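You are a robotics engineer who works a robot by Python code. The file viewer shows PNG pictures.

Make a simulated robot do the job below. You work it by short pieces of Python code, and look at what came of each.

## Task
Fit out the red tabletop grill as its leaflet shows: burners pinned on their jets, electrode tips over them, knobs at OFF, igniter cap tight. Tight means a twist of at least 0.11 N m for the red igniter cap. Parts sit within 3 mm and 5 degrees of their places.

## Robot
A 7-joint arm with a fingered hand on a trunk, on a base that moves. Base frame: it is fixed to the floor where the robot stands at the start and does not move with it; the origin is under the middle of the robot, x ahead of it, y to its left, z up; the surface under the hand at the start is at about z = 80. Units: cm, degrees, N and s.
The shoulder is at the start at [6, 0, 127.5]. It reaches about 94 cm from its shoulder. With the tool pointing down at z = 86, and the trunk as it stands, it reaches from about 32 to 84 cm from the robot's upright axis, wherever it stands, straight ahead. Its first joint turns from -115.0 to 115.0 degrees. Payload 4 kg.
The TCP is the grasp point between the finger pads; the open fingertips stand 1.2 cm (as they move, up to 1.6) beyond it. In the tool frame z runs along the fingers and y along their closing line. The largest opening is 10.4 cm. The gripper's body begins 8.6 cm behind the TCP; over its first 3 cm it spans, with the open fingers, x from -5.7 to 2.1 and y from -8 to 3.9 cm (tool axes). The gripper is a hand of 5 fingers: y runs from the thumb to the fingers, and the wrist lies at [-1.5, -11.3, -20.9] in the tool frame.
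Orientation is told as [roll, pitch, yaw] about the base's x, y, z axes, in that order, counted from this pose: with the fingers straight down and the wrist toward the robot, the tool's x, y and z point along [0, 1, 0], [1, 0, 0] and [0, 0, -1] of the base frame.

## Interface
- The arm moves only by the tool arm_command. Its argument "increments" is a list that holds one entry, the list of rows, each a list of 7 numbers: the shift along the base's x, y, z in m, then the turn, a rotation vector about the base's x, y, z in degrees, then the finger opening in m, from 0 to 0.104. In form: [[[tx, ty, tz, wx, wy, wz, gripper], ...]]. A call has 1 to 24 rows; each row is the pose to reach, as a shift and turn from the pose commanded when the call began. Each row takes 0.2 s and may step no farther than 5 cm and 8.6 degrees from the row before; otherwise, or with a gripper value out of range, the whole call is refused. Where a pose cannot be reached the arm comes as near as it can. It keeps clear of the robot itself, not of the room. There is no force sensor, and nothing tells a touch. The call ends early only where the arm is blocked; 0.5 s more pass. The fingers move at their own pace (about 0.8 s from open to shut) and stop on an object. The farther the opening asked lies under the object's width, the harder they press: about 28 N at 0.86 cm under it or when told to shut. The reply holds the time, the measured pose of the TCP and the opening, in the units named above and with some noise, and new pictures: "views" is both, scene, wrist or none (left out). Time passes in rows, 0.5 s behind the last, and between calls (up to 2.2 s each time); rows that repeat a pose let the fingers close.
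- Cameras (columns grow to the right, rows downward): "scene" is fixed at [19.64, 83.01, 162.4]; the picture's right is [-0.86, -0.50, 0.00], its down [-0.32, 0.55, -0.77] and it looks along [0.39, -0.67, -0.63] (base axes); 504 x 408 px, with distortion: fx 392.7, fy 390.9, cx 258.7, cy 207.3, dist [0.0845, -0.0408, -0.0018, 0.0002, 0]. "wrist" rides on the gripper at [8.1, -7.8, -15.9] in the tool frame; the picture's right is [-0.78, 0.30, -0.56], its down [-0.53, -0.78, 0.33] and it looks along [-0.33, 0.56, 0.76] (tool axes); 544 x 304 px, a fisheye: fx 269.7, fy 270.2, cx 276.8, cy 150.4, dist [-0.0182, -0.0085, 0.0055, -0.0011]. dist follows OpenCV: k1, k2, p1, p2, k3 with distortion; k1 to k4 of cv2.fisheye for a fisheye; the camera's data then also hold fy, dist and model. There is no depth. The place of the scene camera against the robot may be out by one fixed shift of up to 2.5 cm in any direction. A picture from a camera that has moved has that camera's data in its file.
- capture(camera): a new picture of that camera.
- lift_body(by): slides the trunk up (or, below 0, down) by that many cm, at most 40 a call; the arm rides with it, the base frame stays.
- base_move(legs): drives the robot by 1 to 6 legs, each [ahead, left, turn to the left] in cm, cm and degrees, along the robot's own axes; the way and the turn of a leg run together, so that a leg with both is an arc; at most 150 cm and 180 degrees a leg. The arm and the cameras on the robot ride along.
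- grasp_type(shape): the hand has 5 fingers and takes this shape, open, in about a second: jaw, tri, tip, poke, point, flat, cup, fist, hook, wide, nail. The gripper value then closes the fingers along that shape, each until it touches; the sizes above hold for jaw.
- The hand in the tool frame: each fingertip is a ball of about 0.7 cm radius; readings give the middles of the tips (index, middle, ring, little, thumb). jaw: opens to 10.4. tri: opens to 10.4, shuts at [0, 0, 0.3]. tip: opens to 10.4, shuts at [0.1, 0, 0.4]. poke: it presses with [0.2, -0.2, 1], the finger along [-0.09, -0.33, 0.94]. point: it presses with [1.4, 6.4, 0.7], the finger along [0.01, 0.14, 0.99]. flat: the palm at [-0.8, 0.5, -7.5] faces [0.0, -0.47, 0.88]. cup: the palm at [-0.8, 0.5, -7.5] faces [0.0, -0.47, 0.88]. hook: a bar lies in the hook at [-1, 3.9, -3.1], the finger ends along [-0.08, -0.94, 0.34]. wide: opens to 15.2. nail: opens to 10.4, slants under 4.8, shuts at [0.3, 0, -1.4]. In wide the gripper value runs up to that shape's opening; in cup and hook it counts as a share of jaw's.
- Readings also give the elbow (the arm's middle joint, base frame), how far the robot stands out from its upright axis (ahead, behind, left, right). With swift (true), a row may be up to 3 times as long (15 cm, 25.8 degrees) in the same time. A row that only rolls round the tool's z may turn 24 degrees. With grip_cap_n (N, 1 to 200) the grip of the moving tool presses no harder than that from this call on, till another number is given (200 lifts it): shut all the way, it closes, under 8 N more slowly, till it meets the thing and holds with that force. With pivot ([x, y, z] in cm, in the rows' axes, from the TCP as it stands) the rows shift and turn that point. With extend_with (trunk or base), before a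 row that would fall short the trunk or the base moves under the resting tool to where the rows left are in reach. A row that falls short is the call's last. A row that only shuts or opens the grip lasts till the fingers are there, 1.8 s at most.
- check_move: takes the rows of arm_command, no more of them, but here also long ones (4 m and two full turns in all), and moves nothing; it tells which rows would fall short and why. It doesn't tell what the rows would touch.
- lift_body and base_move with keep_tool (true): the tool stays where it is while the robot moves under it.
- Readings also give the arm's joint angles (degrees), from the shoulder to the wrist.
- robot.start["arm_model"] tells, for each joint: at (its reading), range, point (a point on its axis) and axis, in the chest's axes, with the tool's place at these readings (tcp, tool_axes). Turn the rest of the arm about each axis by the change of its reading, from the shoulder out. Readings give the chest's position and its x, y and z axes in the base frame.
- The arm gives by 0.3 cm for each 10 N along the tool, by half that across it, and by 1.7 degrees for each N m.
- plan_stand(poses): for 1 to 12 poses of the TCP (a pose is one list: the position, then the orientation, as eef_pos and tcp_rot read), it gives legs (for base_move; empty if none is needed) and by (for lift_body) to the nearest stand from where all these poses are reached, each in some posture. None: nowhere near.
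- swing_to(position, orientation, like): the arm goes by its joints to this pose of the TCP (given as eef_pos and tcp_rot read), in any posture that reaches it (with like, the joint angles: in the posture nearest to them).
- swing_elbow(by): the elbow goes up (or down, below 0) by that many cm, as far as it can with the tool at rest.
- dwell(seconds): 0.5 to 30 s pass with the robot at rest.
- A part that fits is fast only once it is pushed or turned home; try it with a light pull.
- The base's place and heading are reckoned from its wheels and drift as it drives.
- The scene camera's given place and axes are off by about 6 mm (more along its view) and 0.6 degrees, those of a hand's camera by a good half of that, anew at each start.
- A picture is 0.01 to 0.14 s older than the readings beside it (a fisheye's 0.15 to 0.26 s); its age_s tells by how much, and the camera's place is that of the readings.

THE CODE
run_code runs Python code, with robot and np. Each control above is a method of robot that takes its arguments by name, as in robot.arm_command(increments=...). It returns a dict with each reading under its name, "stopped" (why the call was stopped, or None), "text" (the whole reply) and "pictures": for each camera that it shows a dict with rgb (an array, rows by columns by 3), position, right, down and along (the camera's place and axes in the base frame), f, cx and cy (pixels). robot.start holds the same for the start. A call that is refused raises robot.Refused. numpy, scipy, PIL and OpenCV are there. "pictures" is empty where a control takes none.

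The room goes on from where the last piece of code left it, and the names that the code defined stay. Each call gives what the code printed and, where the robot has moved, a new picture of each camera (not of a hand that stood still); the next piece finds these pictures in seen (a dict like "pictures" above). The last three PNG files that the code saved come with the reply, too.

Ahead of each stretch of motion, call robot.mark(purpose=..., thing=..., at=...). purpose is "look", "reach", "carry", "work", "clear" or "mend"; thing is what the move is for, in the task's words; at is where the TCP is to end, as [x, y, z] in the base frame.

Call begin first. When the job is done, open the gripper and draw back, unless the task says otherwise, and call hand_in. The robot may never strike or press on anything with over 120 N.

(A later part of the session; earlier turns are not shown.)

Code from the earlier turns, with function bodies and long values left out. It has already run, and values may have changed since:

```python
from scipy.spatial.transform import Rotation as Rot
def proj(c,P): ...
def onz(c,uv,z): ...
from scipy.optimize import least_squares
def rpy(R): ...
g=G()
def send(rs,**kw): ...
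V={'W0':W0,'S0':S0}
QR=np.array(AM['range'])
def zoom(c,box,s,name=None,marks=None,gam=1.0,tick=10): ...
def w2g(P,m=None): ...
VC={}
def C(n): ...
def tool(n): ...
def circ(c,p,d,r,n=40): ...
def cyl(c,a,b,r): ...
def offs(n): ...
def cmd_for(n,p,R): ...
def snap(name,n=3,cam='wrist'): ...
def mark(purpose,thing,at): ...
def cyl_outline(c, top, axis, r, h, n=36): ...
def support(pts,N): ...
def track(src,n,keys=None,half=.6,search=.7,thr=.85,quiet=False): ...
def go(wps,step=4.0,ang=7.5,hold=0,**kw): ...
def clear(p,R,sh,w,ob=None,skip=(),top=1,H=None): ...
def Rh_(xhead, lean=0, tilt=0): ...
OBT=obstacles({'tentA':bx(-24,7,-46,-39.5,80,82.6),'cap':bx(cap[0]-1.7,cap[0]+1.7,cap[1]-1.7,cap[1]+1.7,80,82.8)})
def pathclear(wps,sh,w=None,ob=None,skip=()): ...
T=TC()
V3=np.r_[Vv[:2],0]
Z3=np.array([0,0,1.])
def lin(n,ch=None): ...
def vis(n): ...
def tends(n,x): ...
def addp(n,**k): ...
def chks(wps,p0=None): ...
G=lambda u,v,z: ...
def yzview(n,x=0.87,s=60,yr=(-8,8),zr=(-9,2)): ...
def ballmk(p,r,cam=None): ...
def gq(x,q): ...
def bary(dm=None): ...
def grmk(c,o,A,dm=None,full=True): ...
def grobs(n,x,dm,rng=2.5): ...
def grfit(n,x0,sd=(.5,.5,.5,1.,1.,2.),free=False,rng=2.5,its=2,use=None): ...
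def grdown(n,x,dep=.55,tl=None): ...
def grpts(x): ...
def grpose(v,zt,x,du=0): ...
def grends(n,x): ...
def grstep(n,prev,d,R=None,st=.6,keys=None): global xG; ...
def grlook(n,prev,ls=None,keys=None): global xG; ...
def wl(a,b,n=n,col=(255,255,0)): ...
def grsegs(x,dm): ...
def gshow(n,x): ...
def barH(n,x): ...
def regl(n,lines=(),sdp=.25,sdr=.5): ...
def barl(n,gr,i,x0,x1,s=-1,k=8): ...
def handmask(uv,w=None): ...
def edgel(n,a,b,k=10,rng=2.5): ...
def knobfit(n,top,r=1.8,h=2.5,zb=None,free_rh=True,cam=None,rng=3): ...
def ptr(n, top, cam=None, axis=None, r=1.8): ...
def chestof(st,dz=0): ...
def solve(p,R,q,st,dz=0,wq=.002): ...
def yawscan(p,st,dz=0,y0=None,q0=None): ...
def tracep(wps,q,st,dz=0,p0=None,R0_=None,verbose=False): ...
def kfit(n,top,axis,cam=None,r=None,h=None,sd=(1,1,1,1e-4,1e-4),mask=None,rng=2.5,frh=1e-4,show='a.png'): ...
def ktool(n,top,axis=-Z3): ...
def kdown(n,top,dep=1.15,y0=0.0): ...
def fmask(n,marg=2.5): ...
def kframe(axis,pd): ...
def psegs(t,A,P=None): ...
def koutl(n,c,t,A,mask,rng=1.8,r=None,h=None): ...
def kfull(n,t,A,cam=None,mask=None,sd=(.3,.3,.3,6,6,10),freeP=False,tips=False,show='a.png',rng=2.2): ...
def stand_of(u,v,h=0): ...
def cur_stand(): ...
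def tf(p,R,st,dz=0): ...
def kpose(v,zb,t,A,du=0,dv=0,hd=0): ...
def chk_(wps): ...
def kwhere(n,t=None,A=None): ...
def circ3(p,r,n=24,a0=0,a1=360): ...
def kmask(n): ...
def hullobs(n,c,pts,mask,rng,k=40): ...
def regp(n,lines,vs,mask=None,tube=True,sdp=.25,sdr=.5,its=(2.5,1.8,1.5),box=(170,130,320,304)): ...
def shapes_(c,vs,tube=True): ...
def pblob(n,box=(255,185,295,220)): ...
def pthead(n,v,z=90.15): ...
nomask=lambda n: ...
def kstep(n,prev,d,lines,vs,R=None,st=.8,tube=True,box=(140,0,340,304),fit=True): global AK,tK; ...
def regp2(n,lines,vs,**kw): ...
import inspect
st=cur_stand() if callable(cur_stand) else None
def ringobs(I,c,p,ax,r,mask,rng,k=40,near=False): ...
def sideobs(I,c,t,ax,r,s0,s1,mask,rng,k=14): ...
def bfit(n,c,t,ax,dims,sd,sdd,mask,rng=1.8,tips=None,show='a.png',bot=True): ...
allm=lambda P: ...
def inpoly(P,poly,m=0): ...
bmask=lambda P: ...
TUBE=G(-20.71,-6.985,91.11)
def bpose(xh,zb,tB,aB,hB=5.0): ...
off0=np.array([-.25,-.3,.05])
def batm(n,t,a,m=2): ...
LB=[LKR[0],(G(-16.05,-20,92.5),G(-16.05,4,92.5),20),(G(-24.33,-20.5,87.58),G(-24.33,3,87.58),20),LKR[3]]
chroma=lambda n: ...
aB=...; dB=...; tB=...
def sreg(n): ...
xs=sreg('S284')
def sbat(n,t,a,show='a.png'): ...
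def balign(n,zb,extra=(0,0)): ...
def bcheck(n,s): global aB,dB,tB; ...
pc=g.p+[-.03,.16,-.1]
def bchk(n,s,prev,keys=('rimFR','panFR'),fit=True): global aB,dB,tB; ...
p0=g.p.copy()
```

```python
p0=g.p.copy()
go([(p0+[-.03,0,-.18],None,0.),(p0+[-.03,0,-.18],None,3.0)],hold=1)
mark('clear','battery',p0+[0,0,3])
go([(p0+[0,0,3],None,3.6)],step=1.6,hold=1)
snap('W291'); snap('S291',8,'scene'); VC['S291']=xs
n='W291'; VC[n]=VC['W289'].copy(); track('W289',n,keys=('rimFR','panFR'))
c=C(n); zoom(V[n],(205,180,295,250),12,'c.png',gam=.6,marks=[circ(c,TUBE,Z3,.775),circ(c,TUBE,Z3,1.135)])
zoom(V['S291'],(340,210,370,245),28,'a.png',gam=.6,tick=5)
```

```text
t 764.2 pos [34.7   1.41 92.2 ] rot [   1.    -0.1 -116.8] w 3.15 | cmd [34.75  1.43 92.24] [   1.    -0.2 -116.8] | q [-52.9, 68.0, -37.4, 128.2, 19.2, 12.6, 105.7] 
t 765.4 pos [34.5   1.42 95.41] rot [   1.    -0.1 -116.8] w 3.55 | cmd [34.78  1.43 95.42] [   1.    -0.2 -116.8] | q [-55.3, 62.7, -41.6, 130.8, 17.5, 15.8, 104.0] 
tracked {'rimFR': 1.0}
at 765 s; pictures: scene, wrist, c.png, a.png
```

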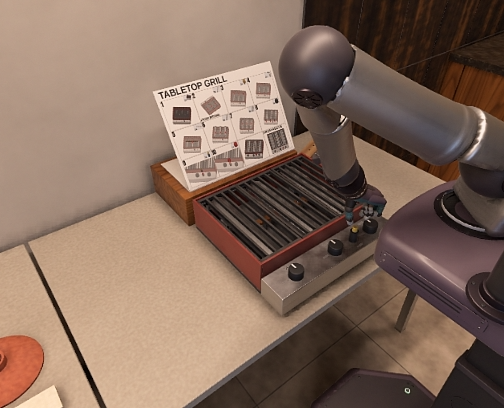

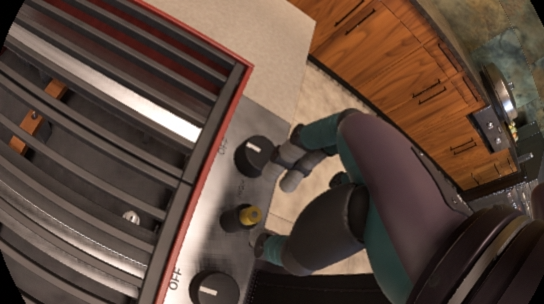

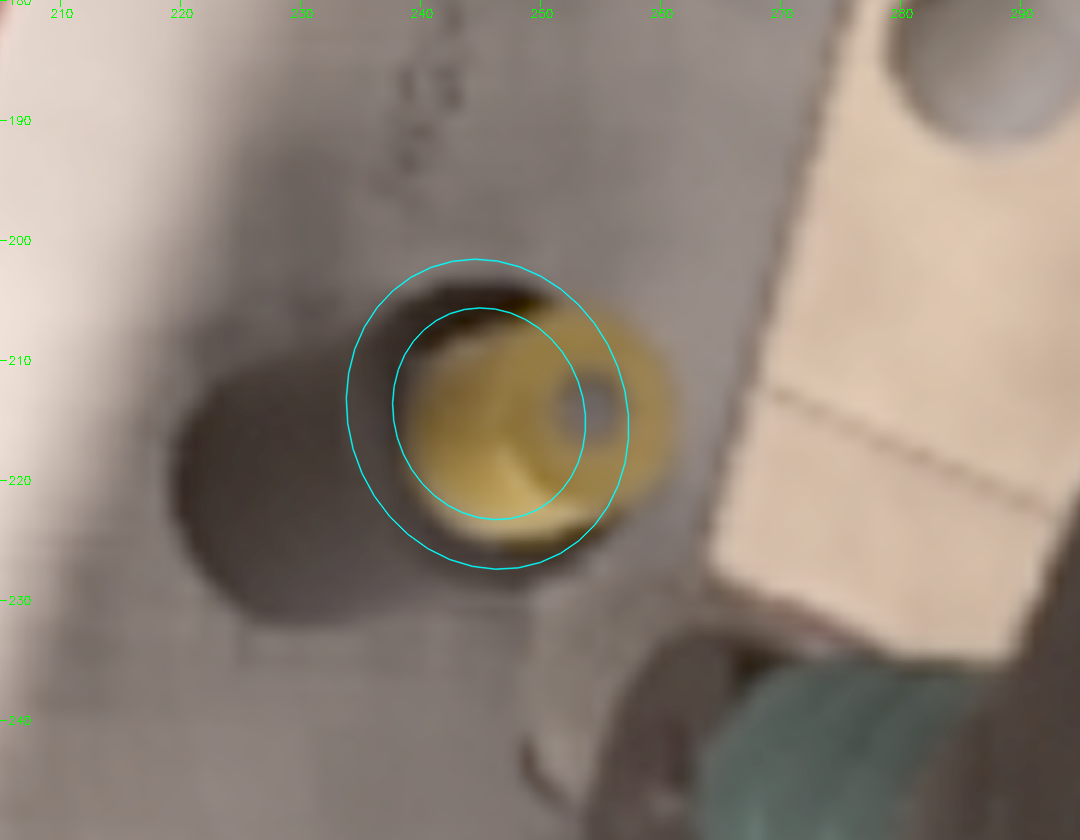

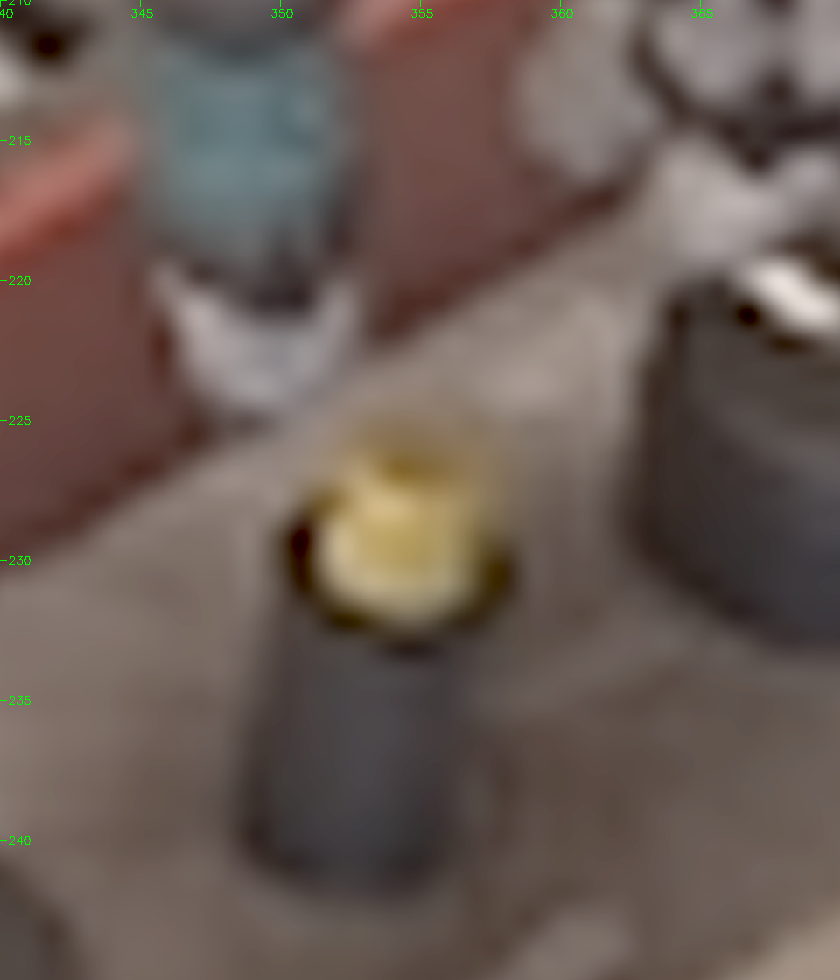

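```python
addp(n,tube=(246.2,216.3,.7))
hb_=np.array([(238,213),(243,207),(255,204),(263,212),(261,222),(250,227),(241,223)])
regp(n,LB,[],mask=lambda P:nomask('W291')(P)&~inpoly(P,hb_,1.5),its=(1.8,1.5,1.5),box=(170,60,320,290))
c=C(n); I=lin(n)
x=np.r_[TUBE[:2],92.55]
for it in range(4):
    E,N=ringobs(I,c,x,-Z3,.69,allm,2.)
    # scene ray to the same top face
    r=least_squares(lambda y:np.r_[(support(circ(c,y,Z3,.69,72),N)-(E*N).sum(1))/.4,(y[:2]-TUBE[:2])/.09],x,loss='soft_l1'); x=r.x
print('battery top',x, x-TUBE)
zoom(V[n],(215,190,285,240),14,'c.png',gam=.6,marks=[circ(c,x,Z3,.69),circ(c,TUBE,Z3,1.135)]+[(q_,(255,0,0)) for q_ in E])
print([k for k in V if k.startswith('W')][:60])
```

```text
W291 reg [-0.53  0.09  0.03 -0.    0.    0.13] [[0.6, 0.3], [0.2, -0.3]] [(10, -0.0, 0.1), (17, -0.1, 0.2), (5, -0.7, 0.8), (4, 0.1, 0.1), None, (27, -0.2, 0.4)] offs [-0.21 -0.27  0.27] [-0.07  0.02 -0.01]
battery top [35.129  1.901 92.573] [0.062 0.049 1.463]
['W0', 'W1', 'W2', 'W3', 'W4', 'W5', 'W6', 'W7', 'W8', 'W8b', 'W9', 'W10', 'W11', 'W12', 'W13', 'W14', 'W15', 'W16', 'W17', 'W18', 'W19', 'W20', 'W21', 'W22', 'W23', 'W24', 'W25', 'W26', 'W27', 'W28', 'W29', 'W30', 'W31', 'W32', 'W33', 'W34', 'W35', 'W36', 'W37', 'W38', 'W39', 'W40', 'W41', 'W42', 'W43', 'W44', 'W45', 'W46', 'W47', 'W48', 'W49', 'W50', 'W51', 'W52', 'W53', 'W54', 'W55', 'W56', 'W57', 'W58']
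at 765 s; pictures: b.png, c.png
```

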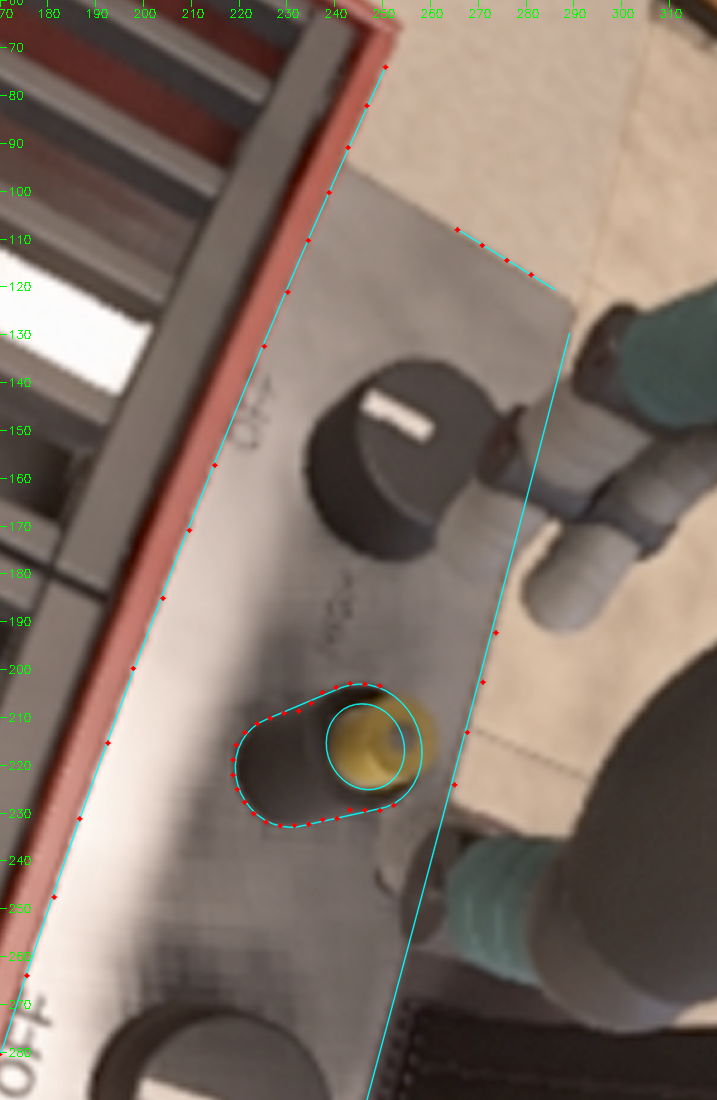

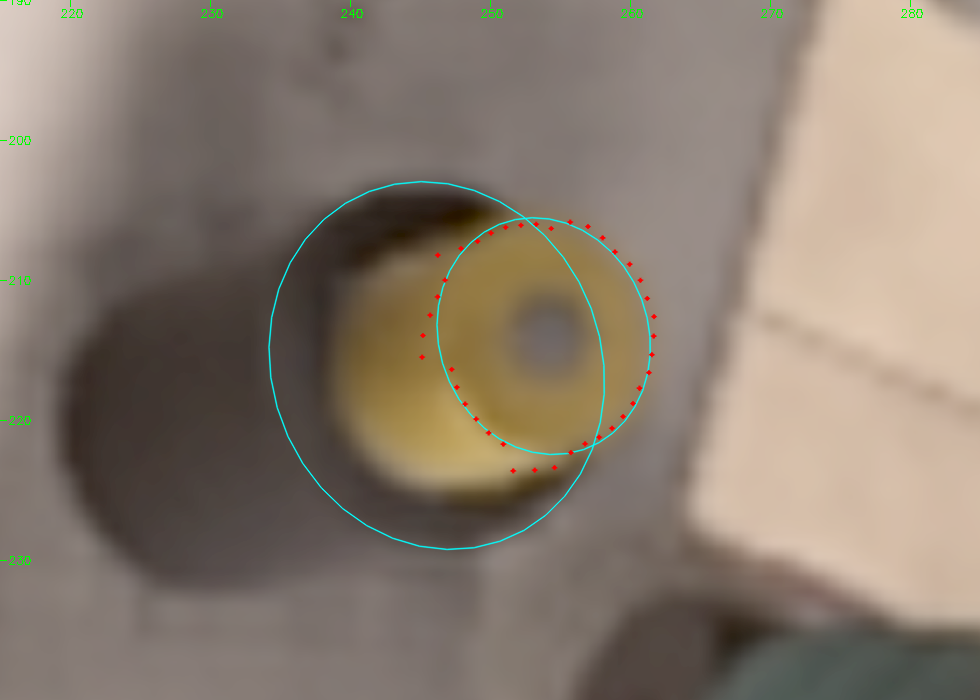

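```python
CAP=np.array([55.21,-26.71,82.74]); print(QR.tolist())
OBT['batt']=np.array([-20.71,-6.985,91.9,.7,.7,.8])
OBT['grates']=np.array([0,0,91.5,16.05,21.5,1.0])
for xh in (70,80,90,100,110,120):
    R=Rh_(xh); print(xh,[clear(CAP+[0,0,-.6],R,'tri',w,OBT,skip=('cap','table')) for w in (3,5)])
for xh in range(-30,361,30):
    R=Rh_(xh); print(xh,[(round(float(a[0]),2),a[1],a[2]) for a in [clear(np.r_[TUBE[:2],92.4],R,'tri',w,OBT,skip=('cap','tube','batt')) for w in (2.9,4.2)]])
```

```text
[[-112.0, 112.0], [-18.0, 155.0], [-147.0, 147.0], [2.0, 152.0], [-164.0, 164.0], [-115.0, 115.0], [-172.0, 172.0]]
70 [(np.float64(1.7332743295974913), 'palm', 'right'), (np.float64(1.7332743295974913), 'palm', 'right')]
80 [(np.float64(2.1362736979912023), 'palm', 'right'), (np.float64(2.1362736979912023), 'palm', 'right')]
90 [(np.float64(2.207510690860791), 'palm', 'right'), (np.float64(2.207510690860791), 'palm', 'right')]
100 [(np.float64(1.910136218048106), 'palm', 'right'), (np.float64(1.910136218048106), 'palm', 'right')]
110 [(np.float64(1.4812298539568287), 'index', 'right'), (np.float64(1.2931187751277085), 'index', 'right')]
120 [(np.float64(0.9315685895683313), 'index', 'right'), (np.float64(0.6565685895683292), 'index', 'right')]
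-30 [(2.64, 'thumb', 'front'), (2.35, 'thumb', 'front')]
0 [(2.97, 'middle', 'knobR'), (2.47, 'index', 'knobR')]
30 [(1.7, 'index', 'front'), (1.4, 'index', 'front')]
60 [(0.94, 'index', 'front'), (0.48, 'index', 'front')]
90 [(0.95, 'index', 'front'), (0.43, 'index', 'front')]
120 [(0.93, 'middle', 'front'), (0.47, 'middle', 'front')]
150 [(1.68, 'middle', 'front'), (1.38, 'middle', 'front')]
180 [(2.96, 'middle', 'knobM'), (2.46, 'index', 'knobM')]
210 [(2.64, 'thumb', 'front'), (2.35, 'thumb', 'front')]
240 [(1.7, 'thumb', 'front'), (1.23, 'thumb', 'front')]
270 [(1.37, 'thumb', 'front'), (0.82, 'thumb', 'front')]
300 [(1.7, 'thumb', 'front'), (1.23, 'thumb', 'front')]
330 [(2.64, 'thumb', 'front'), (2.35, 'thumb', 'front')]
360 [(2.97, 'index', 'knobR'), (2.47, 'index', 'knobR')]
at 765 s; pictures: none, as the robot has not moved
```

```python
q=np.array(g.last['joint angles'],float)
def plan(x0,x1):
    w_=[(G(-12,-18,99),Rh_(35),5),(G(3,-26,97),Rh_(80),5),(CAP+[0,0,8],Rh_(90),5),(CAP+[0,0,-.6],Rh_(90),5),(CAP+[0,0,14],Rh_(90),5)]
    for f in (.33,.66,1): w_.append((np.r_[(CAP+f*(TUBE-CAP))[:2],97.5],Rh_(90+f*(x0-90)),5))
    w_.append((np.r_[TUBE[:2],92.5],Rh_(x0),5))
    for xh in np.linspace(x0,x1,9)[1:]: w_.append((np.r_[TUBE[:2],92.4],Rh_(xh),5))
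    return w_
for x0,x1 in ((270,-10),(300,-10),(330,0),(360,60)):
    print(x0,x1,chk_(plan(x0,x1)))
qq=tracep(plan(330,0)[:9],q,st)
pp,RR=plan(330,0)[8][:2]
for xh in range(315,-31,-15):
    qq,m,e=solve(pp,Rh_(xh),qq,st); print(xh,qq.round().astype(int),round(m),round(e,2))
```

```text
270 -10 every row is in reach
300 -10 every row is in reach
330 0 every row is in reach
360 60 would fall short: row 6, 7 (row 6: joint 6, 7 at its end (1 is at the shoulder); short by 1.9 cm and 48.0 degrees; another posture of the arm reaches the last pose; with extend_with the robot looks for a place from which the rows are in reach)
end q [ -58   76  -50  119 -135  -41  -81] margin 20.0 err 0.0 max dq 9.0 rows 58
315 [ -54   77  -51  115 -134  -51  -72] 30 0.0
300 [ -49   78  -52  112 -132  -60  -63] 32 0.0
285 [ -44   78  -53  109 -129  -67  -55] 35 0.0
270 [ -39   78  -53  108 -125  -73  -47] 39 0.0
255 [ -34   78  -52  107 -121  -77  -40] 38 0.0
240 [ -30   78  -52  107 -116  -80  -32] 35 0.0
225 [ -25   77  -51  109 -110  -82  -25] 33 0.0
210 [ -22   76  -51  111 -104  -83  -18] 32 0.0
195 [-18  75 -49 115 -97 -83 -12] 32 0.0
180 [-15  74 -48 118 -90 -83  -6] 32 0.0
165 [-13  73 -46 123 -81 -81  -1] 29 0.0
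150 [-11  72 -44 127 -72 -80   4] 25 0.0
135 [-10  71 -40 132 -61 -78   8] 20 0.0
120 [-10  70 -36 136 -49 -75  13] 16 0.0
105 [-10  68 -31 140 -34 -72  18] 12 0.0
90 [-12  67 -25 143 -19 -68  23] 9 0.0
75 [-15  65 -19 144  -2 -61  28] 8 0.0
60 [-18  63 -14 143  16 -53  33] 9 0.0
45 [-22  60 -12 141  33 -44  34] 11 0.0
30 [-27  58 -12 137  53 -33  32] 15 0.0
15 [-26  57 -10 133  80 -28  18] 19 0.0
0 [-18  55  -3 129 103 -34   5] 23 0.0
-15 [-11  55   2 124 118 -39   0] 28 0.0
-30 [ -5  56   6 119 130 -44  -1] 33 0.0
at 765 s; pictures: scene, wrist
```

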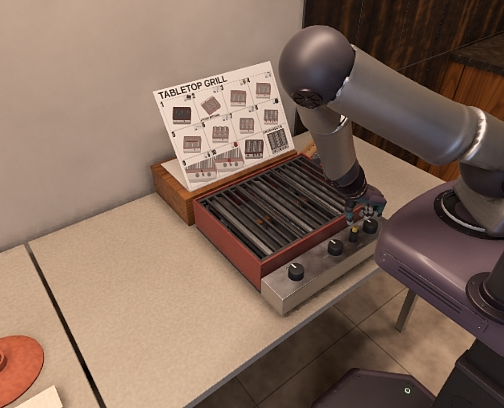

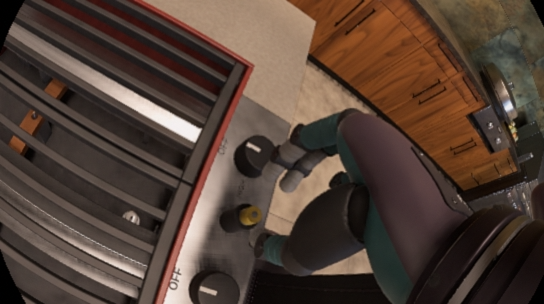

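```python
RC=Rh_(88)
wps=[(G(-17,-11,98),Rh_(10),5),(G(-6,-22,98),Rh_(50),5),(G(6,-26.2,96),RC,5),(CAP+[0,0,6],RC,5)]
pathclear(wps,'tri',5,skip=('cap',)); print(chk_(wps))
mark('reach','red igniter cap',CAP+[0,0,-.6])
go(wps,hold=1)
snap('W292'); c=C('W292'); u=proj(c,CAP)
zoom(V['W292'],(u[0]-55,u[1]-45,u[0]+55,u[1]+50),10,'a.png',gam=.7,marks=cyl(c,CAP,CAP-2.6*Z3,1.6))
```

```text
min clear 2.59 ('thumb', 'batt') row 0 of 30
every row is in reach
t 770.4 pos [ 54.98 -26.71  88.66] rot [  0.2   0.1 -23.9] w 4.85 | cmd [ 55.21 -26.71  88.74] [  0.    0.  -23.8] | q [11.6, 74.9, -26.6, 78.4, -68.3, -32.8, 68.3]
at 770 s; pictures: scene, wrist, a.png
```

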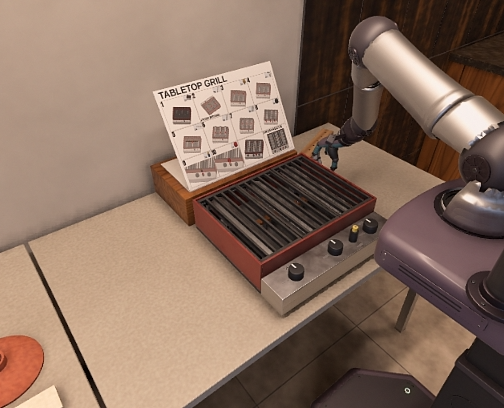

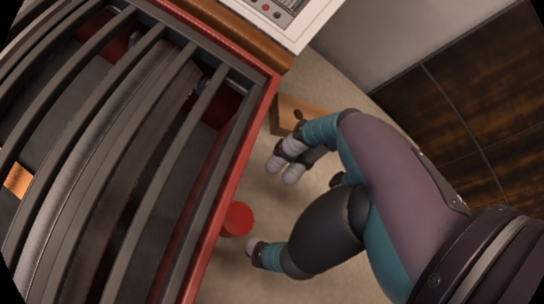

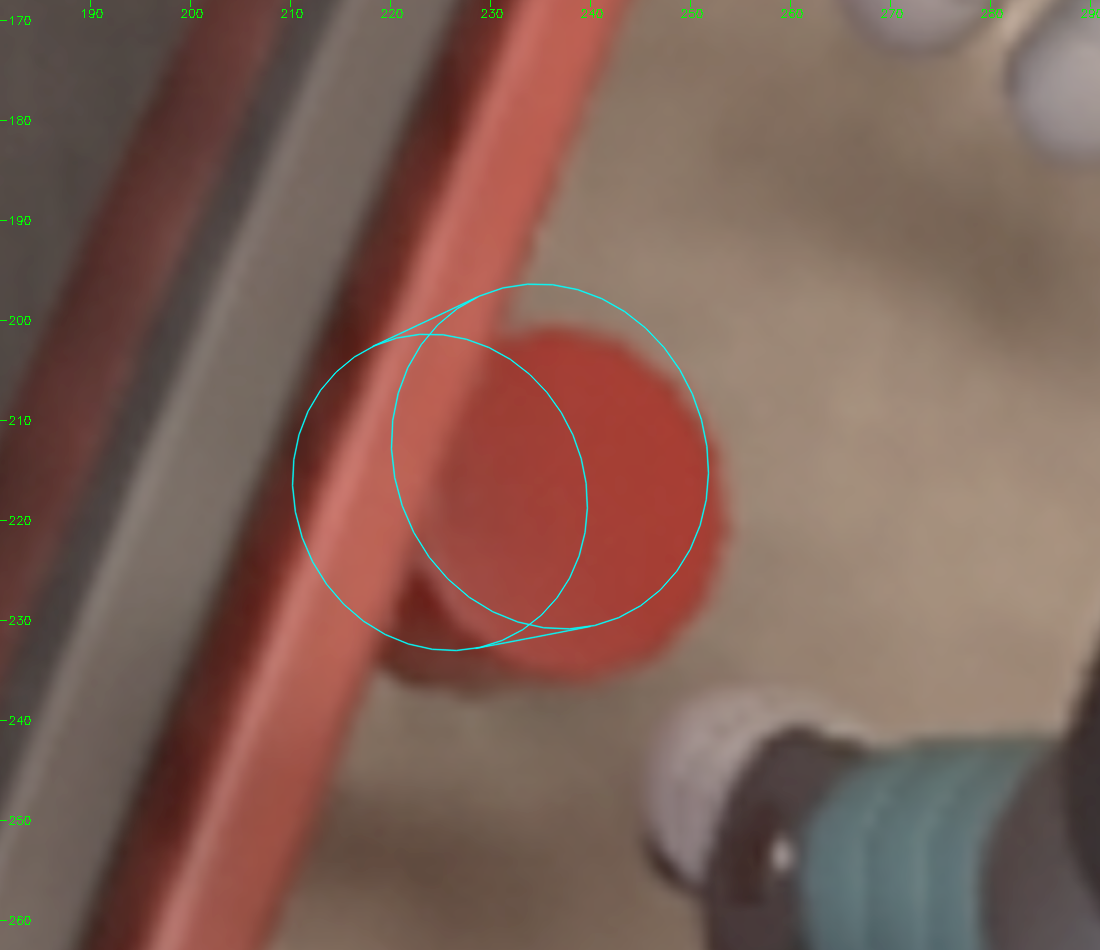

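```python
n='W292'; c=C(n); I=lin(n)
cm=lambda P:(P[:,0]-(232+(P[:,1]-200)*(-.41)))>3
x=np.r_[onz(c,(237.8,218.5),82.74),1.62]
for it in range(4):
    E,N=ringobs(I,c,x[:3],-Z3,x[3],cm,2.,k=60)
    r=least_squares(lambda y:np.r_[(support(circ(c,y[:3],Z3,y[3],72),N)-(E*N).sum(1))/.4,(y[2]-82.74)/.05],x,loss='soft_l1'); x=r.x
print(x,np.sqrt((r.fun**2).mean()),w2g(x[:3]),[a.round(2) for a in offs(n)]); CAP2=x[:3].copy(); CR=x[3]
zoom(V[n],(210,190,270,245),16,'a.png',gam=.7,marks=cyl(c,x[:3],x[:3]-2.6*Z3,x[3])+[(q_,(255,255,0)) for q_ in E])
zoom(V[n],(180,20,320,304),4,'b.png',gam=.7,marks=[proj(c,np.linspace(G(16.05,-21.5,92.5),G(-6,-21.5,92.5),30)),proj(c,np.linspace(G(16.05,-21.5,92.5),G(16.05,0,92.5),30))])
```

```text
[ 54.826 -26.904  82.74    1.623] 0.6245087380069068 [  8.325 -26.331  82.74 ] [array([0.29, 0.05, 0.07]), array([[ 1., -0., -0.],
       [ 0.,  1.,  0.],
       [ 0., -0.,  1.]])]
at 770 s; pictures: a.png, b.png
```

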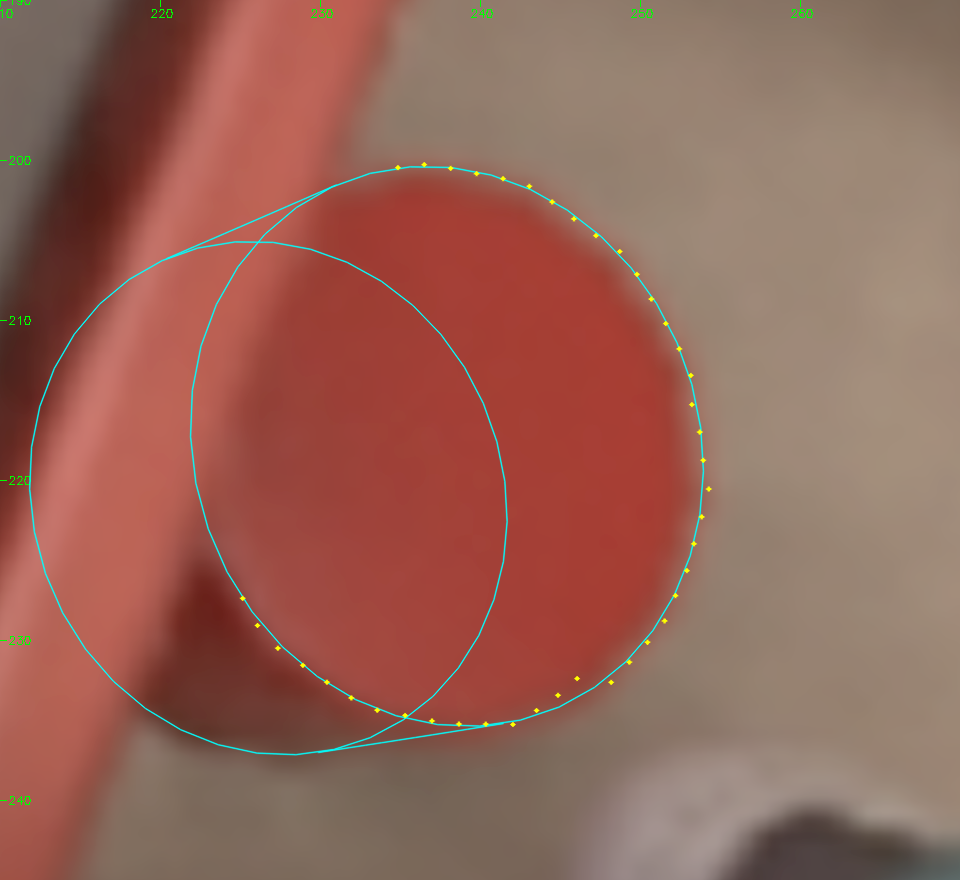

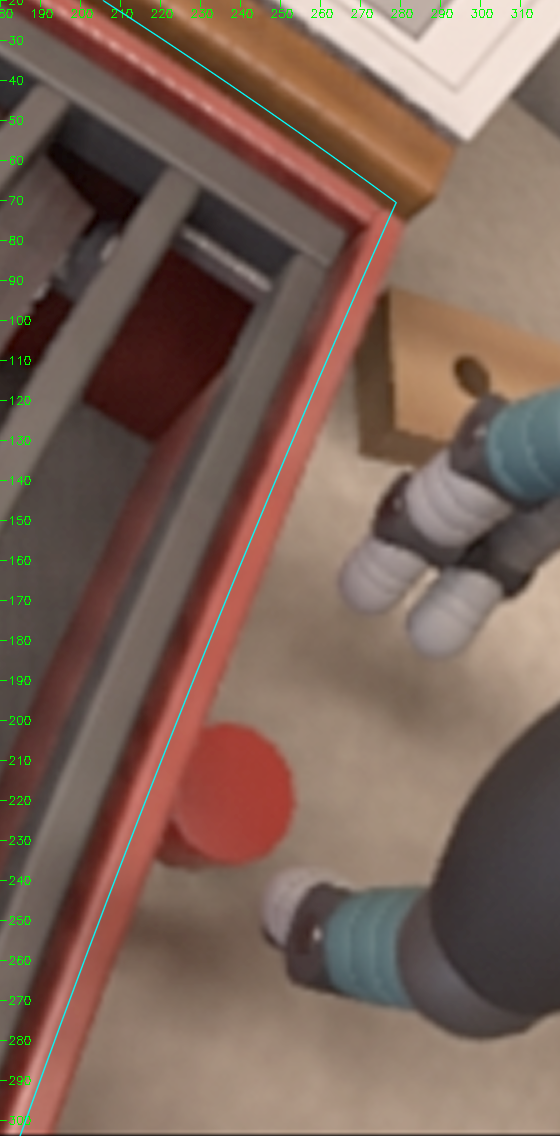

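```python
pg=CAP2+[0,0,-.7]; pc,Rc=cmd_for('W292',pg,RC); print(pc,rpy(Rc)); print(clear(pg+[0.25,.2,0],RC,'tri',5,OBT,skip=('cap',),top=3))
mark('reach','red igniter cap',pc)
go([(np.r_[pc[:2],85.5],Rc,4.8),(pc,Rc,4.8)],step=2.0,hold=1)
snap('W293'); c=C('W293'); u=proj(c,CAP2); print(g.last['fingertips'],[a.round(2) for a in offs('W293')])
zoom(V['W293'],(u[0]-55,u[1]-45,u[0]+55,u[1]+50),10,'a.png',gam=.7,marks=cyl(c,CAP2,CAP2-2.6*Z3,1.62))
```

```text
[ 55.116 -26.855  82.106] [ -0.053  -0.064 -23.757]
[(('index', 'table'), 0.64), (('middle', 'table'), 0.64), (('thumb', 'table'), 0.77)]
t 772.0 pos [ 54.78 -26.77  81.98] rot [  0.2   0.1 -23.9] w 4.83 | cmd [ 55.12 -26.85  82.11] [ -0.1  -0.1 -23.8] | q [13.5, 84.1, -24.7, 71.5, -62.0, -31.8, 63.1] 
[[0.93, 3.02, 0.45], [-0.93, 3.09, 0.44], [-2.51, -0.75, -5.47], [-3.7, -0.8, -6.24], [-0.13, -3.24, 0.27]] [array([ 0.25, -0.12, -0.08]), array([[ 1., -0., -0.],
       [ 0.,  1.,  0.],
       [ 0., -0.,  1.]])]
at 772 s; pictures: scene, wrist, a.png
```

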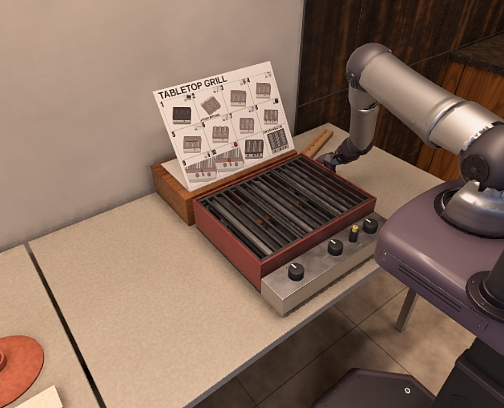

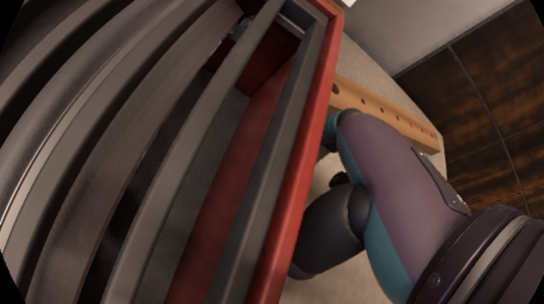

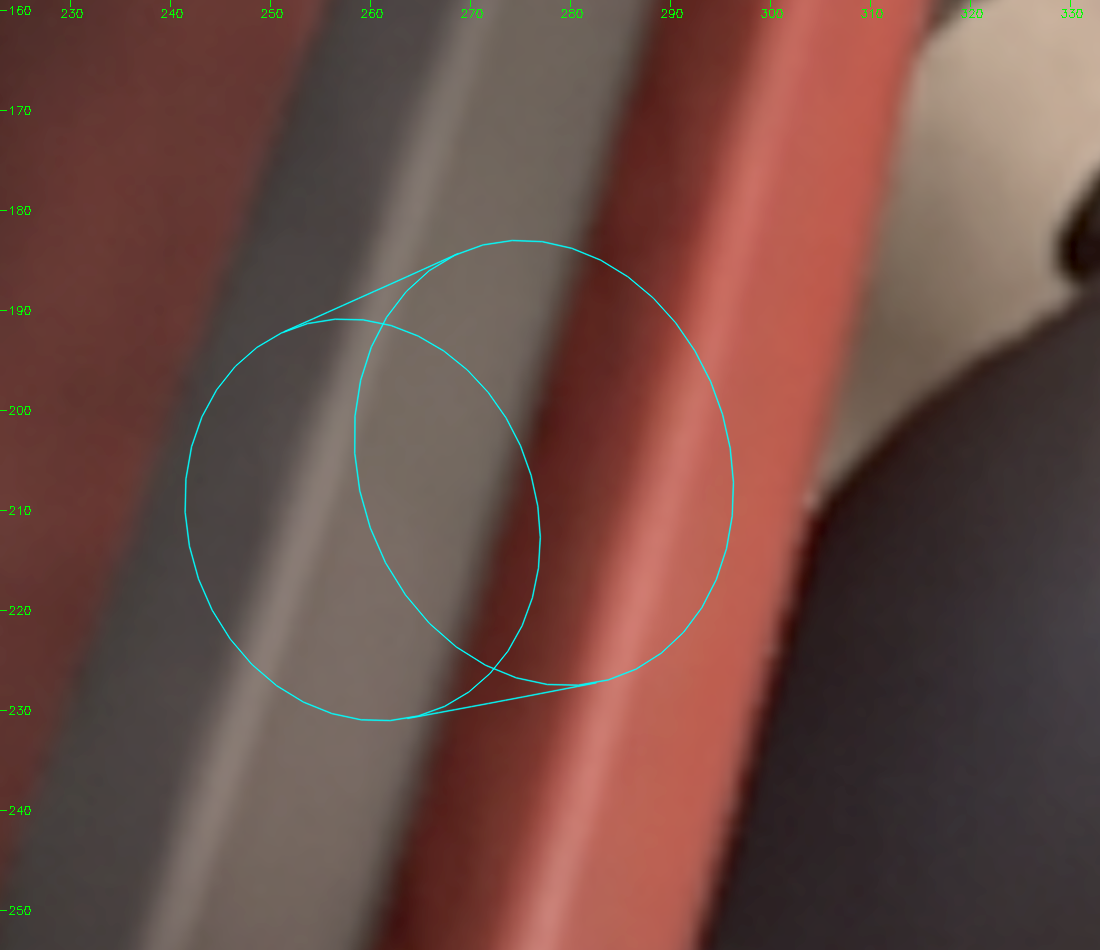

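```python
pc=g.p+[0,-.1,0]
go([(pc,None,4.0),(pc,None,0.)],hold=2,grip_cap_n=12)
print(g.last['fingertips'],g.last['width'])
```

```text
t 774.4 pos [ 54.84 -27.03  82.07] rot [  0.2   0.1 -23.9] w 2.44 | cmd [ 55.12 -26.95  82.11] [ -0.1  -0.1 -23.8] | q [13.6, 84.1, -24.7, 71.3, -62.2, -31.8, 63.2] 
[[0.92, 1.69, 0.36], [-0.92, 1.85, 0.34], [-2.57, -0.72, -6.38], [-3.56, -0.73, -6.87], [0.02, -2.2, 0.35]] 2.44
at 774 s; pictures: scene, wrist
```

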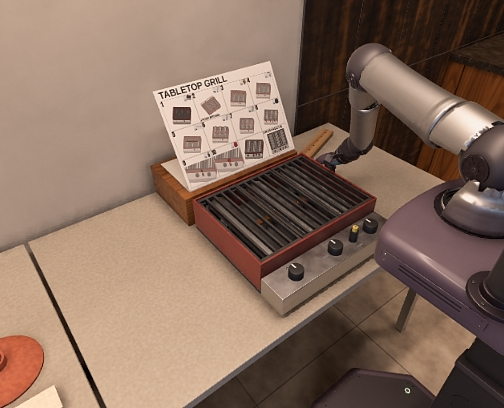

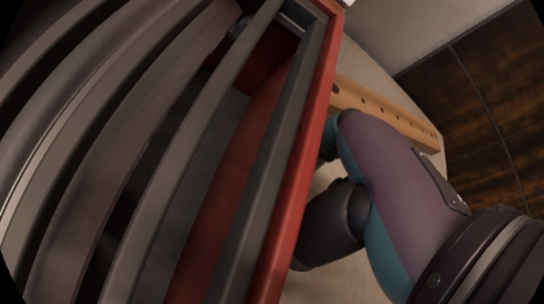

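```python
mark('carry','red igniter cap',TUBE+[0,0,1.4])
p0=g.p.copy()
go([(p0+[0,0,1.5],None,0.,1.),(p0+[0,0,15]-.8*V3,None,0.)],hold=1)
snap('W294'); print(g.last['fingertips'])
zoom(V['W294'],(220,160,320,260),10,'a.png',gam=.7,marks=cyl(T,np.array([-.1,-.1,-.7]),np.array([-.1,-.1,1.9]),1.6))
```

```text
t 776.4 pos [ 54.63 -27.8   97.03] rot [  0.1   0.1 -23.9] w 2.44 | cmd [ 54.82 -27.7   97.11] [ -0.1  -0.1 -23.8] | q [10.3, 64.1, -30.1, 83.0, -81.0, -34.8, 79.4] 
[[0.92, 1.69, 0.36], [-0.92, 1.85, 0.34], [-2.48, -0.39, -6.53], [-3.7, -0.59, -6.95], [0.02, -2.2, 0.35]]
at 776 s; pictures: scene, wrist, a.png
```

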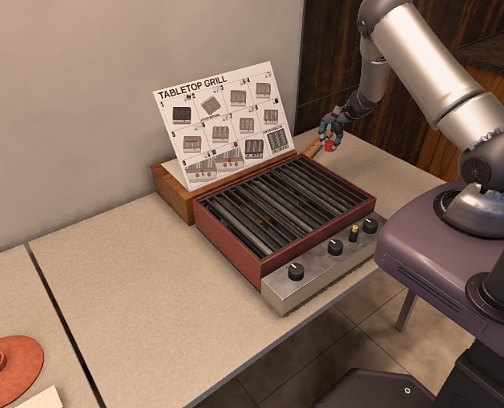

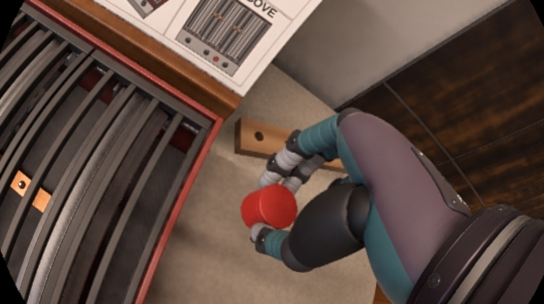

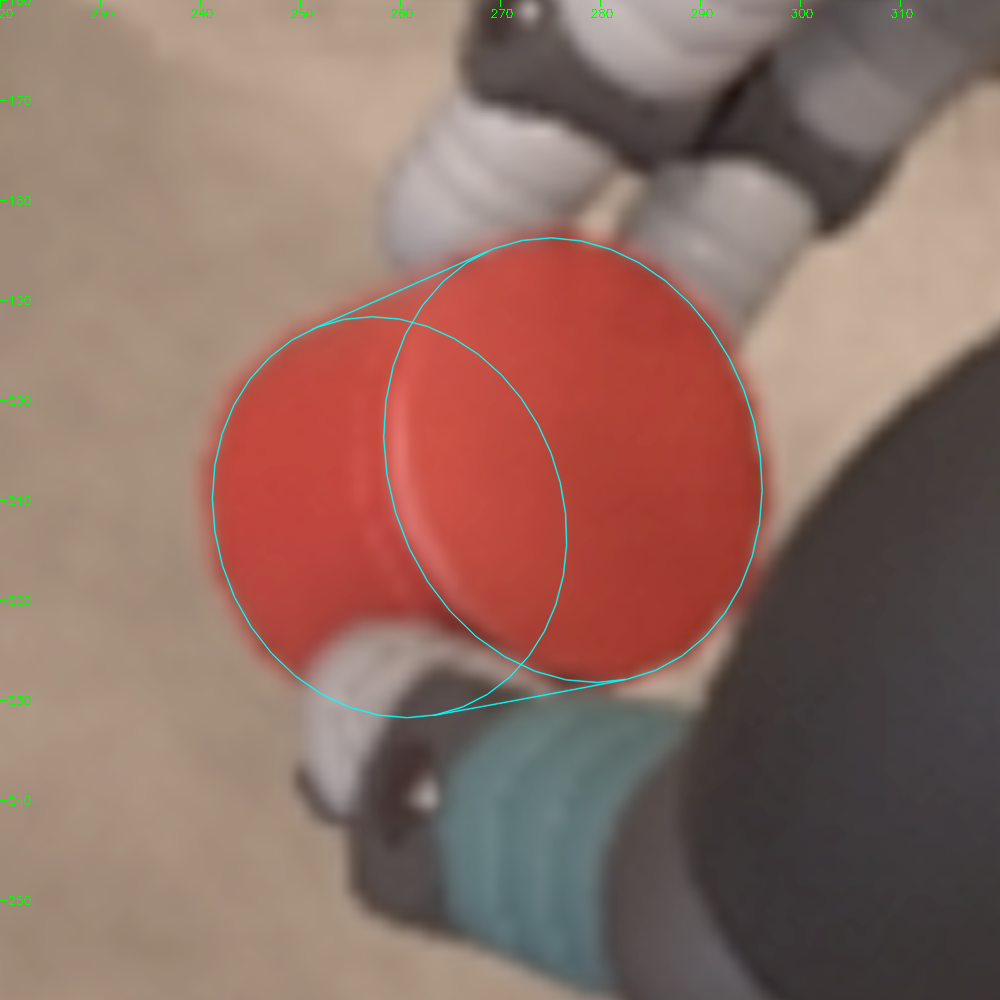

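```python
thumbP=[(249,230),(251,224),(258,221),(268,224),(276,229),(290,230),(291,222),(297,213),(306,203),(320,193),(330,260),(249,260)]
cmask=lambda P:~inpoly(P,thumbP,2.)
def cfit(n,t,a,dims=(1.63,2.65),sd=(.3,.3,.08,.03,.03),sdd=(.03,.05),mask=cmask,cam=None,rng=2.,show='a.png',tips=True):
    c=cam or T; I=lin(n); t=np.array(t,float); ax=np.array(a,float); e1=np.cross([0,1,0],ax); e1/=np.linalg.norm(e1); e2=np.cross(ax,e1); S=np.r_[sd,sdd]; x=np.zeros(7)
    ft=np.array(V[n]['rd']['fingertips'])[[0,1,4]]
    def pose(x):
        a=ax+e1*x[3]+e2*x[4]; return t+x[:3],a/np.linalg.norm(a),dims[0]+x[5],dims[1]+x[6]
    for it in range(4):
        E,N=hullobs(n,c,cyl_outline(c,*pose(x)),mask,rng if it<2 else 1.6,80)
        def f(x):
            t_,a_,r,h=pose(x); o=[(support(cyl_outline(c,t_,a_,r,h),N)-(E*N).sum(1))/.35,x/S]
            if tips:
                d=ft-t_; d-=np.outer(d@a_,a_); rr=np.linalg.norm(d,axis=1); o.append((rr-rr.mean())/.07)
            return np.concatenate(o)
        rr=least_squares(f,x,loss='soft_l1',x_scale=np.minimum(S,1)); x=rr.x
    t_,a_,r,h=pose(x); print(n,'top',t_.round(2),'axis',a_.round(3),'bot',(t_+a_*h).round(2),'r,h',round(r,3),round(h,3),'rms',np.sqrt((rr.fun**2).mean()).round(2),len(E))
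    if show:
        u=proj(c,t_+a_*h/2); zoom(V[n],(u[0]-45,u[1]-40,u[0]+45,u[1]+40),11,show,gam=.7,marks=cyl(c,t_,t_+a_*h,r)+[(q_,(255,255,0)) for q_ in E])
    return t_,a_,r,h
tC,aC,rC,hC=cfit('W294',[-.1,-.1,-.7],[0,0,1])
def cpose(xh,zb,extra=(0,0)):
    R=Rh_(xh); a=R@aC; R=Rot.from_rotvec(np.cross(a,-Z3)).as_matrix()@R
    return np.r_[TUBE[:2]+extra,zb]-R@(tC+aC*hC),R
pH,RH=cpose(330,93.6); print(pH,rpy(RH))
wps=[(G(3,-24,98),Rh_(135),0.),(G(-5,-18,98.5),Rh_(200),0.),(G(-14,-11,98.5),Rh_(270),0.),(pH+off0+[0,0,1.8],RH,0.),(pH+off0,RH,0.)]
q=np.array(g.last['joint angles'],float)
pathclear(wps,'tri',2.6,skip=('cap',)); tracep(wps,q,st,verbose=True); print(chk_(wps))
```

```text
W294 top [-0.12 -0.09 -0.74] axis [ 0.015 -0.003  1.   ] bot [-0.08 -0.1   1.97] r,h 1.652 2.715 rms 0.64 50
[35.062  1.708 95.57 ] [  -0.853   -0.165 -141.829]
min clear 2.01 ('thumb', 'batt') row 65 of 66
[ 12  65 -30  82 -83 -39  74] 70 0.0
[ 13  64 -30  82 -85 -44  70] 70 0.0
[ 14  64 -30  82 -88 -48  66] 67 0.0
[ 15  65 -30  81 -91 -52  63] 63 0.0
[ 15  65 -30  81 -94 -56  59] 59 0.0
[ 16  65 -30  80 -97 -60  56] 55 0.0
[  16   65  -30   79 -100  -63   52] 52 0.0
[  16   65  -30   78 -104  -67   48] 48 0.0
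[  16   66  -30   77 -107  -70   44] 45 0.0
[  16   66  -30   76 -110  -73   40] 42 0.0
[  16   66  -30   76 -114  -76   36] 39 0.0
[  15   66  -30   75 -117  -78   32] 37 0.0
[  14   66  -30   75 -120  -80   28] 35 0.0
[  13   66  -30   75 -124  -82   24] 33 0.0
[  12   66  -30   75 -127  -83   19] 32 0.0
[  10   66  -30   76 -131  -84   15] 31 0.0
[   9   65  -30   77 -134  -84   10] 30 0.0
[   7   65  -30   78 -137  -84    6] 27 0.0
[   4   64  -31   80 -140  -84    1] 24 0.0
[   0   64  -33   82 -141  -84   -4] 23 0.0
[  -4   65  -36   84 -142  -83  -10] 22 0.0
[  -8   65  -40   86 -142  -83  -16] 22 0.0
[ -13   66  -43   88 -142  -82  -23] 22 0.0
[ -18   67  -46   91 -142  -81  -29] 22 0.0
[ -23   68  -49   94 -142  -80  -35] 22 0.0
[ -28   69  -52   97 -141  -78  -41] 23 0.0
[ -32   70  -54   99 -141  -76  -46] 23 0.0
[ -36   71  -56  102 -141  -73  -52] 23 0.0
[ -40   72  -57  105 -141  -71  -57] 23 0.0
[ -43   72  -58  107 -140  -67  -62] 24 0.0
[ -47   72  -58  110 -140  -64  -67] 24 0.0
[ -51   72  -58  113 -140  -60  -71] 24 0.0
[ -54   72  -58  116 -140  -56  -75] 24 0.0
[ -57   72  -58  119 -139  -51  -79] 25 0.0
[ -60   71  -57  122 -139  -46  -83] 25 0.0
[ -59   73  -54  122 -138  -44  -83] 26 0.0
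[ -59   73  -54  121 -137  -44  -83] 27 0.0
end q [ -59   73  -54  121 -137  -44  -83] margin 22.0 err 0.0 max dq 6.0 rows 37
every row is in reach
at 776 s; pictures: scene, wrist, a.png
```

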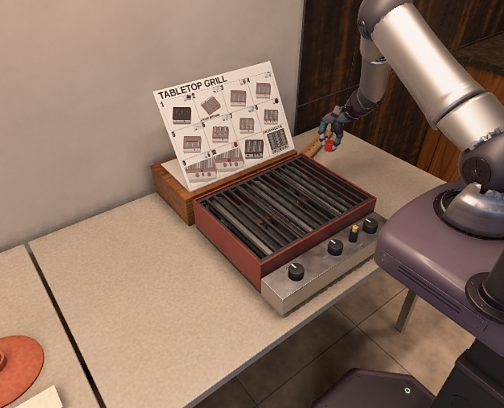

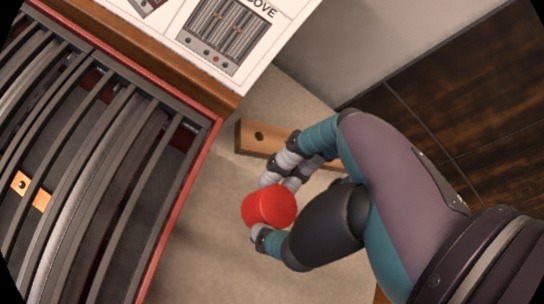

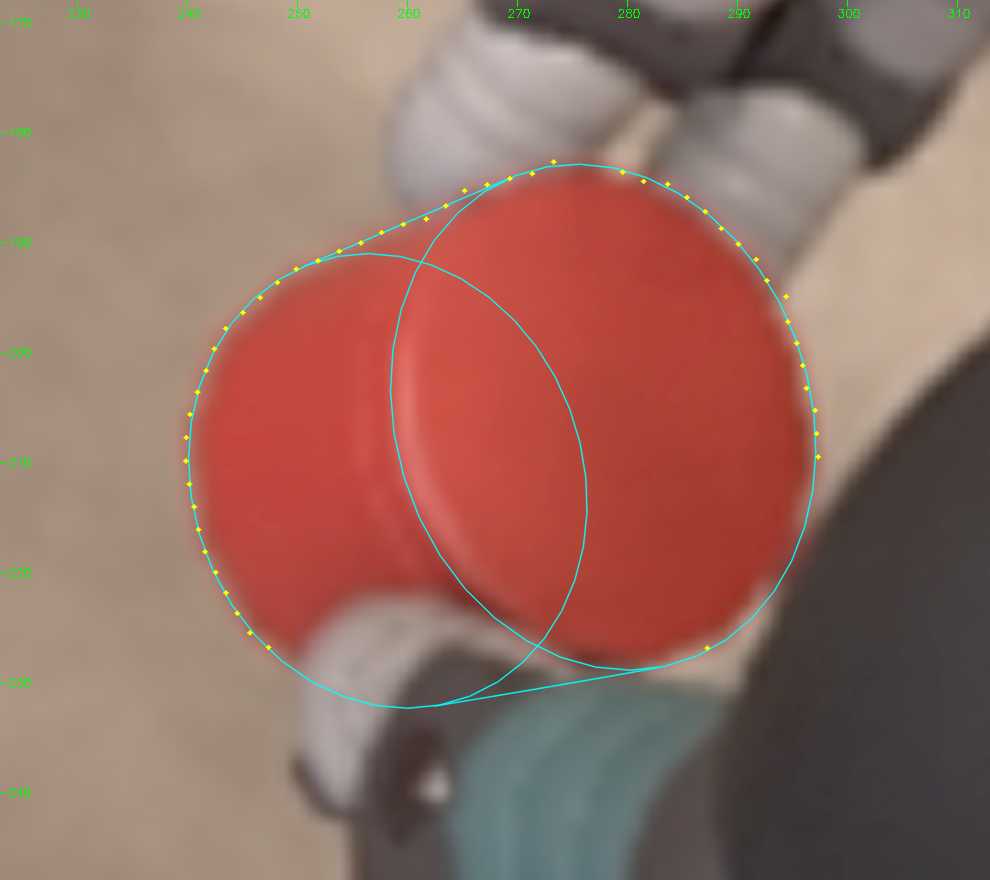

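```python
src=inspect.getsource(send); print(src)
assert '24' in src
snap('S294',8,'scene'); VC['S294']=xs
go(wps,ang=8.2,hold=1)
snap('W295'); snap('S295',8,'scene'); VC['S295']=xs; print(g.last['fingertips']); vis('W295')
tC,aC,rC,hC=cfit('W295',tC,aC,dims=(1.65,2.7),sdd=(.02,.02),show=None)
c=C('W295'); zoom(V['W295'],(170,130,320,290),7,'a.png',gam=.7,marks=[circ(c,TUBE,Z3,1.135),circ(c,TUBE-3.53*Z3,Z3,1.135)])
zoom(V['S295'],(325,200,385,260),16,'b.png',gam=.7)
```

```text
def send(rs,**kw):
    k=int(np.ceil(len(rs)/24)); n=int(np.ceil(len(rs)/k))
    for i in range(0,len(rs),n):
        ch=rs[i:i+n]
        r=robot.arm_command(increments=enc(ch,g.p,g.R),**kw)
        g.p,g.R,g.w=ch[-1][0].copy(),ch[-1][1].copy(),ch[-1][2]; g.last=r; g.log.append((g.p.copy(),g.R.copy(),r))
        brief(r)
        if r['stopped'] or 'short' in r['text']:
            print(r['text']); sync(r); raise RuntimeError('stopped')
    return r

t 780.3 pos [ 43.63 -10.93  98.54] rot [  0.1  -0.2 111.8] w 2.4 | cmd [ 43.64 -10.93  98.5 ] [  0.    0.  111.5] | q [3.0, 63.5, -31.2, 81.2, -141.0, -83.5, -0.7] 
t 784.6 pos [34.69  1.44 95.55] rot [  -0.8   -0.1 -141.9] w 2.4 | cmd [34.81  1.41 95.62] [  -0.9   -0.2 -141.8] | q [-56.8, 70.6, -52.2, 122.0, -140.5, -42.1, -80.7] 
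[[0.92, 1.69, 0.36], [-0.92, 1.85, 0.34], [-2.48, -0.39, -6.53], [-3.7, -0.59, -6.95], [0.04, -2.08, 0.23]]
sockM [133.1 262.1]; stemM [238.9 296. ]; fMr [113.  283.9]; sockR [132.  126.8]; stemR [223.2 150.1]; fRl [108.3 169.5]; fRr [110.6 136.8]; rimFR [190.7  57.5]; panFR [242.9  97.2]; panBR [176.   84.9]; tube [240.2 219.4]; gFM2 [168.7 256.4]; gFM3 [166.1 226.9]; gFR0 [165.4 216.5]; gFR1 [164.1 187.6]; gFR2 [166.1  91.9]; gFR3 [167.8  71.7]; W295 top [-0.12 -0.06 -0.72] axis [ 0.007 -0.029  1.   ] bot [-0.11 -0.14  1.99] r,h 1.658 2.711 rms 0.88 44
at 785 s; pictures: scene, wrist, a.png, b.png
```

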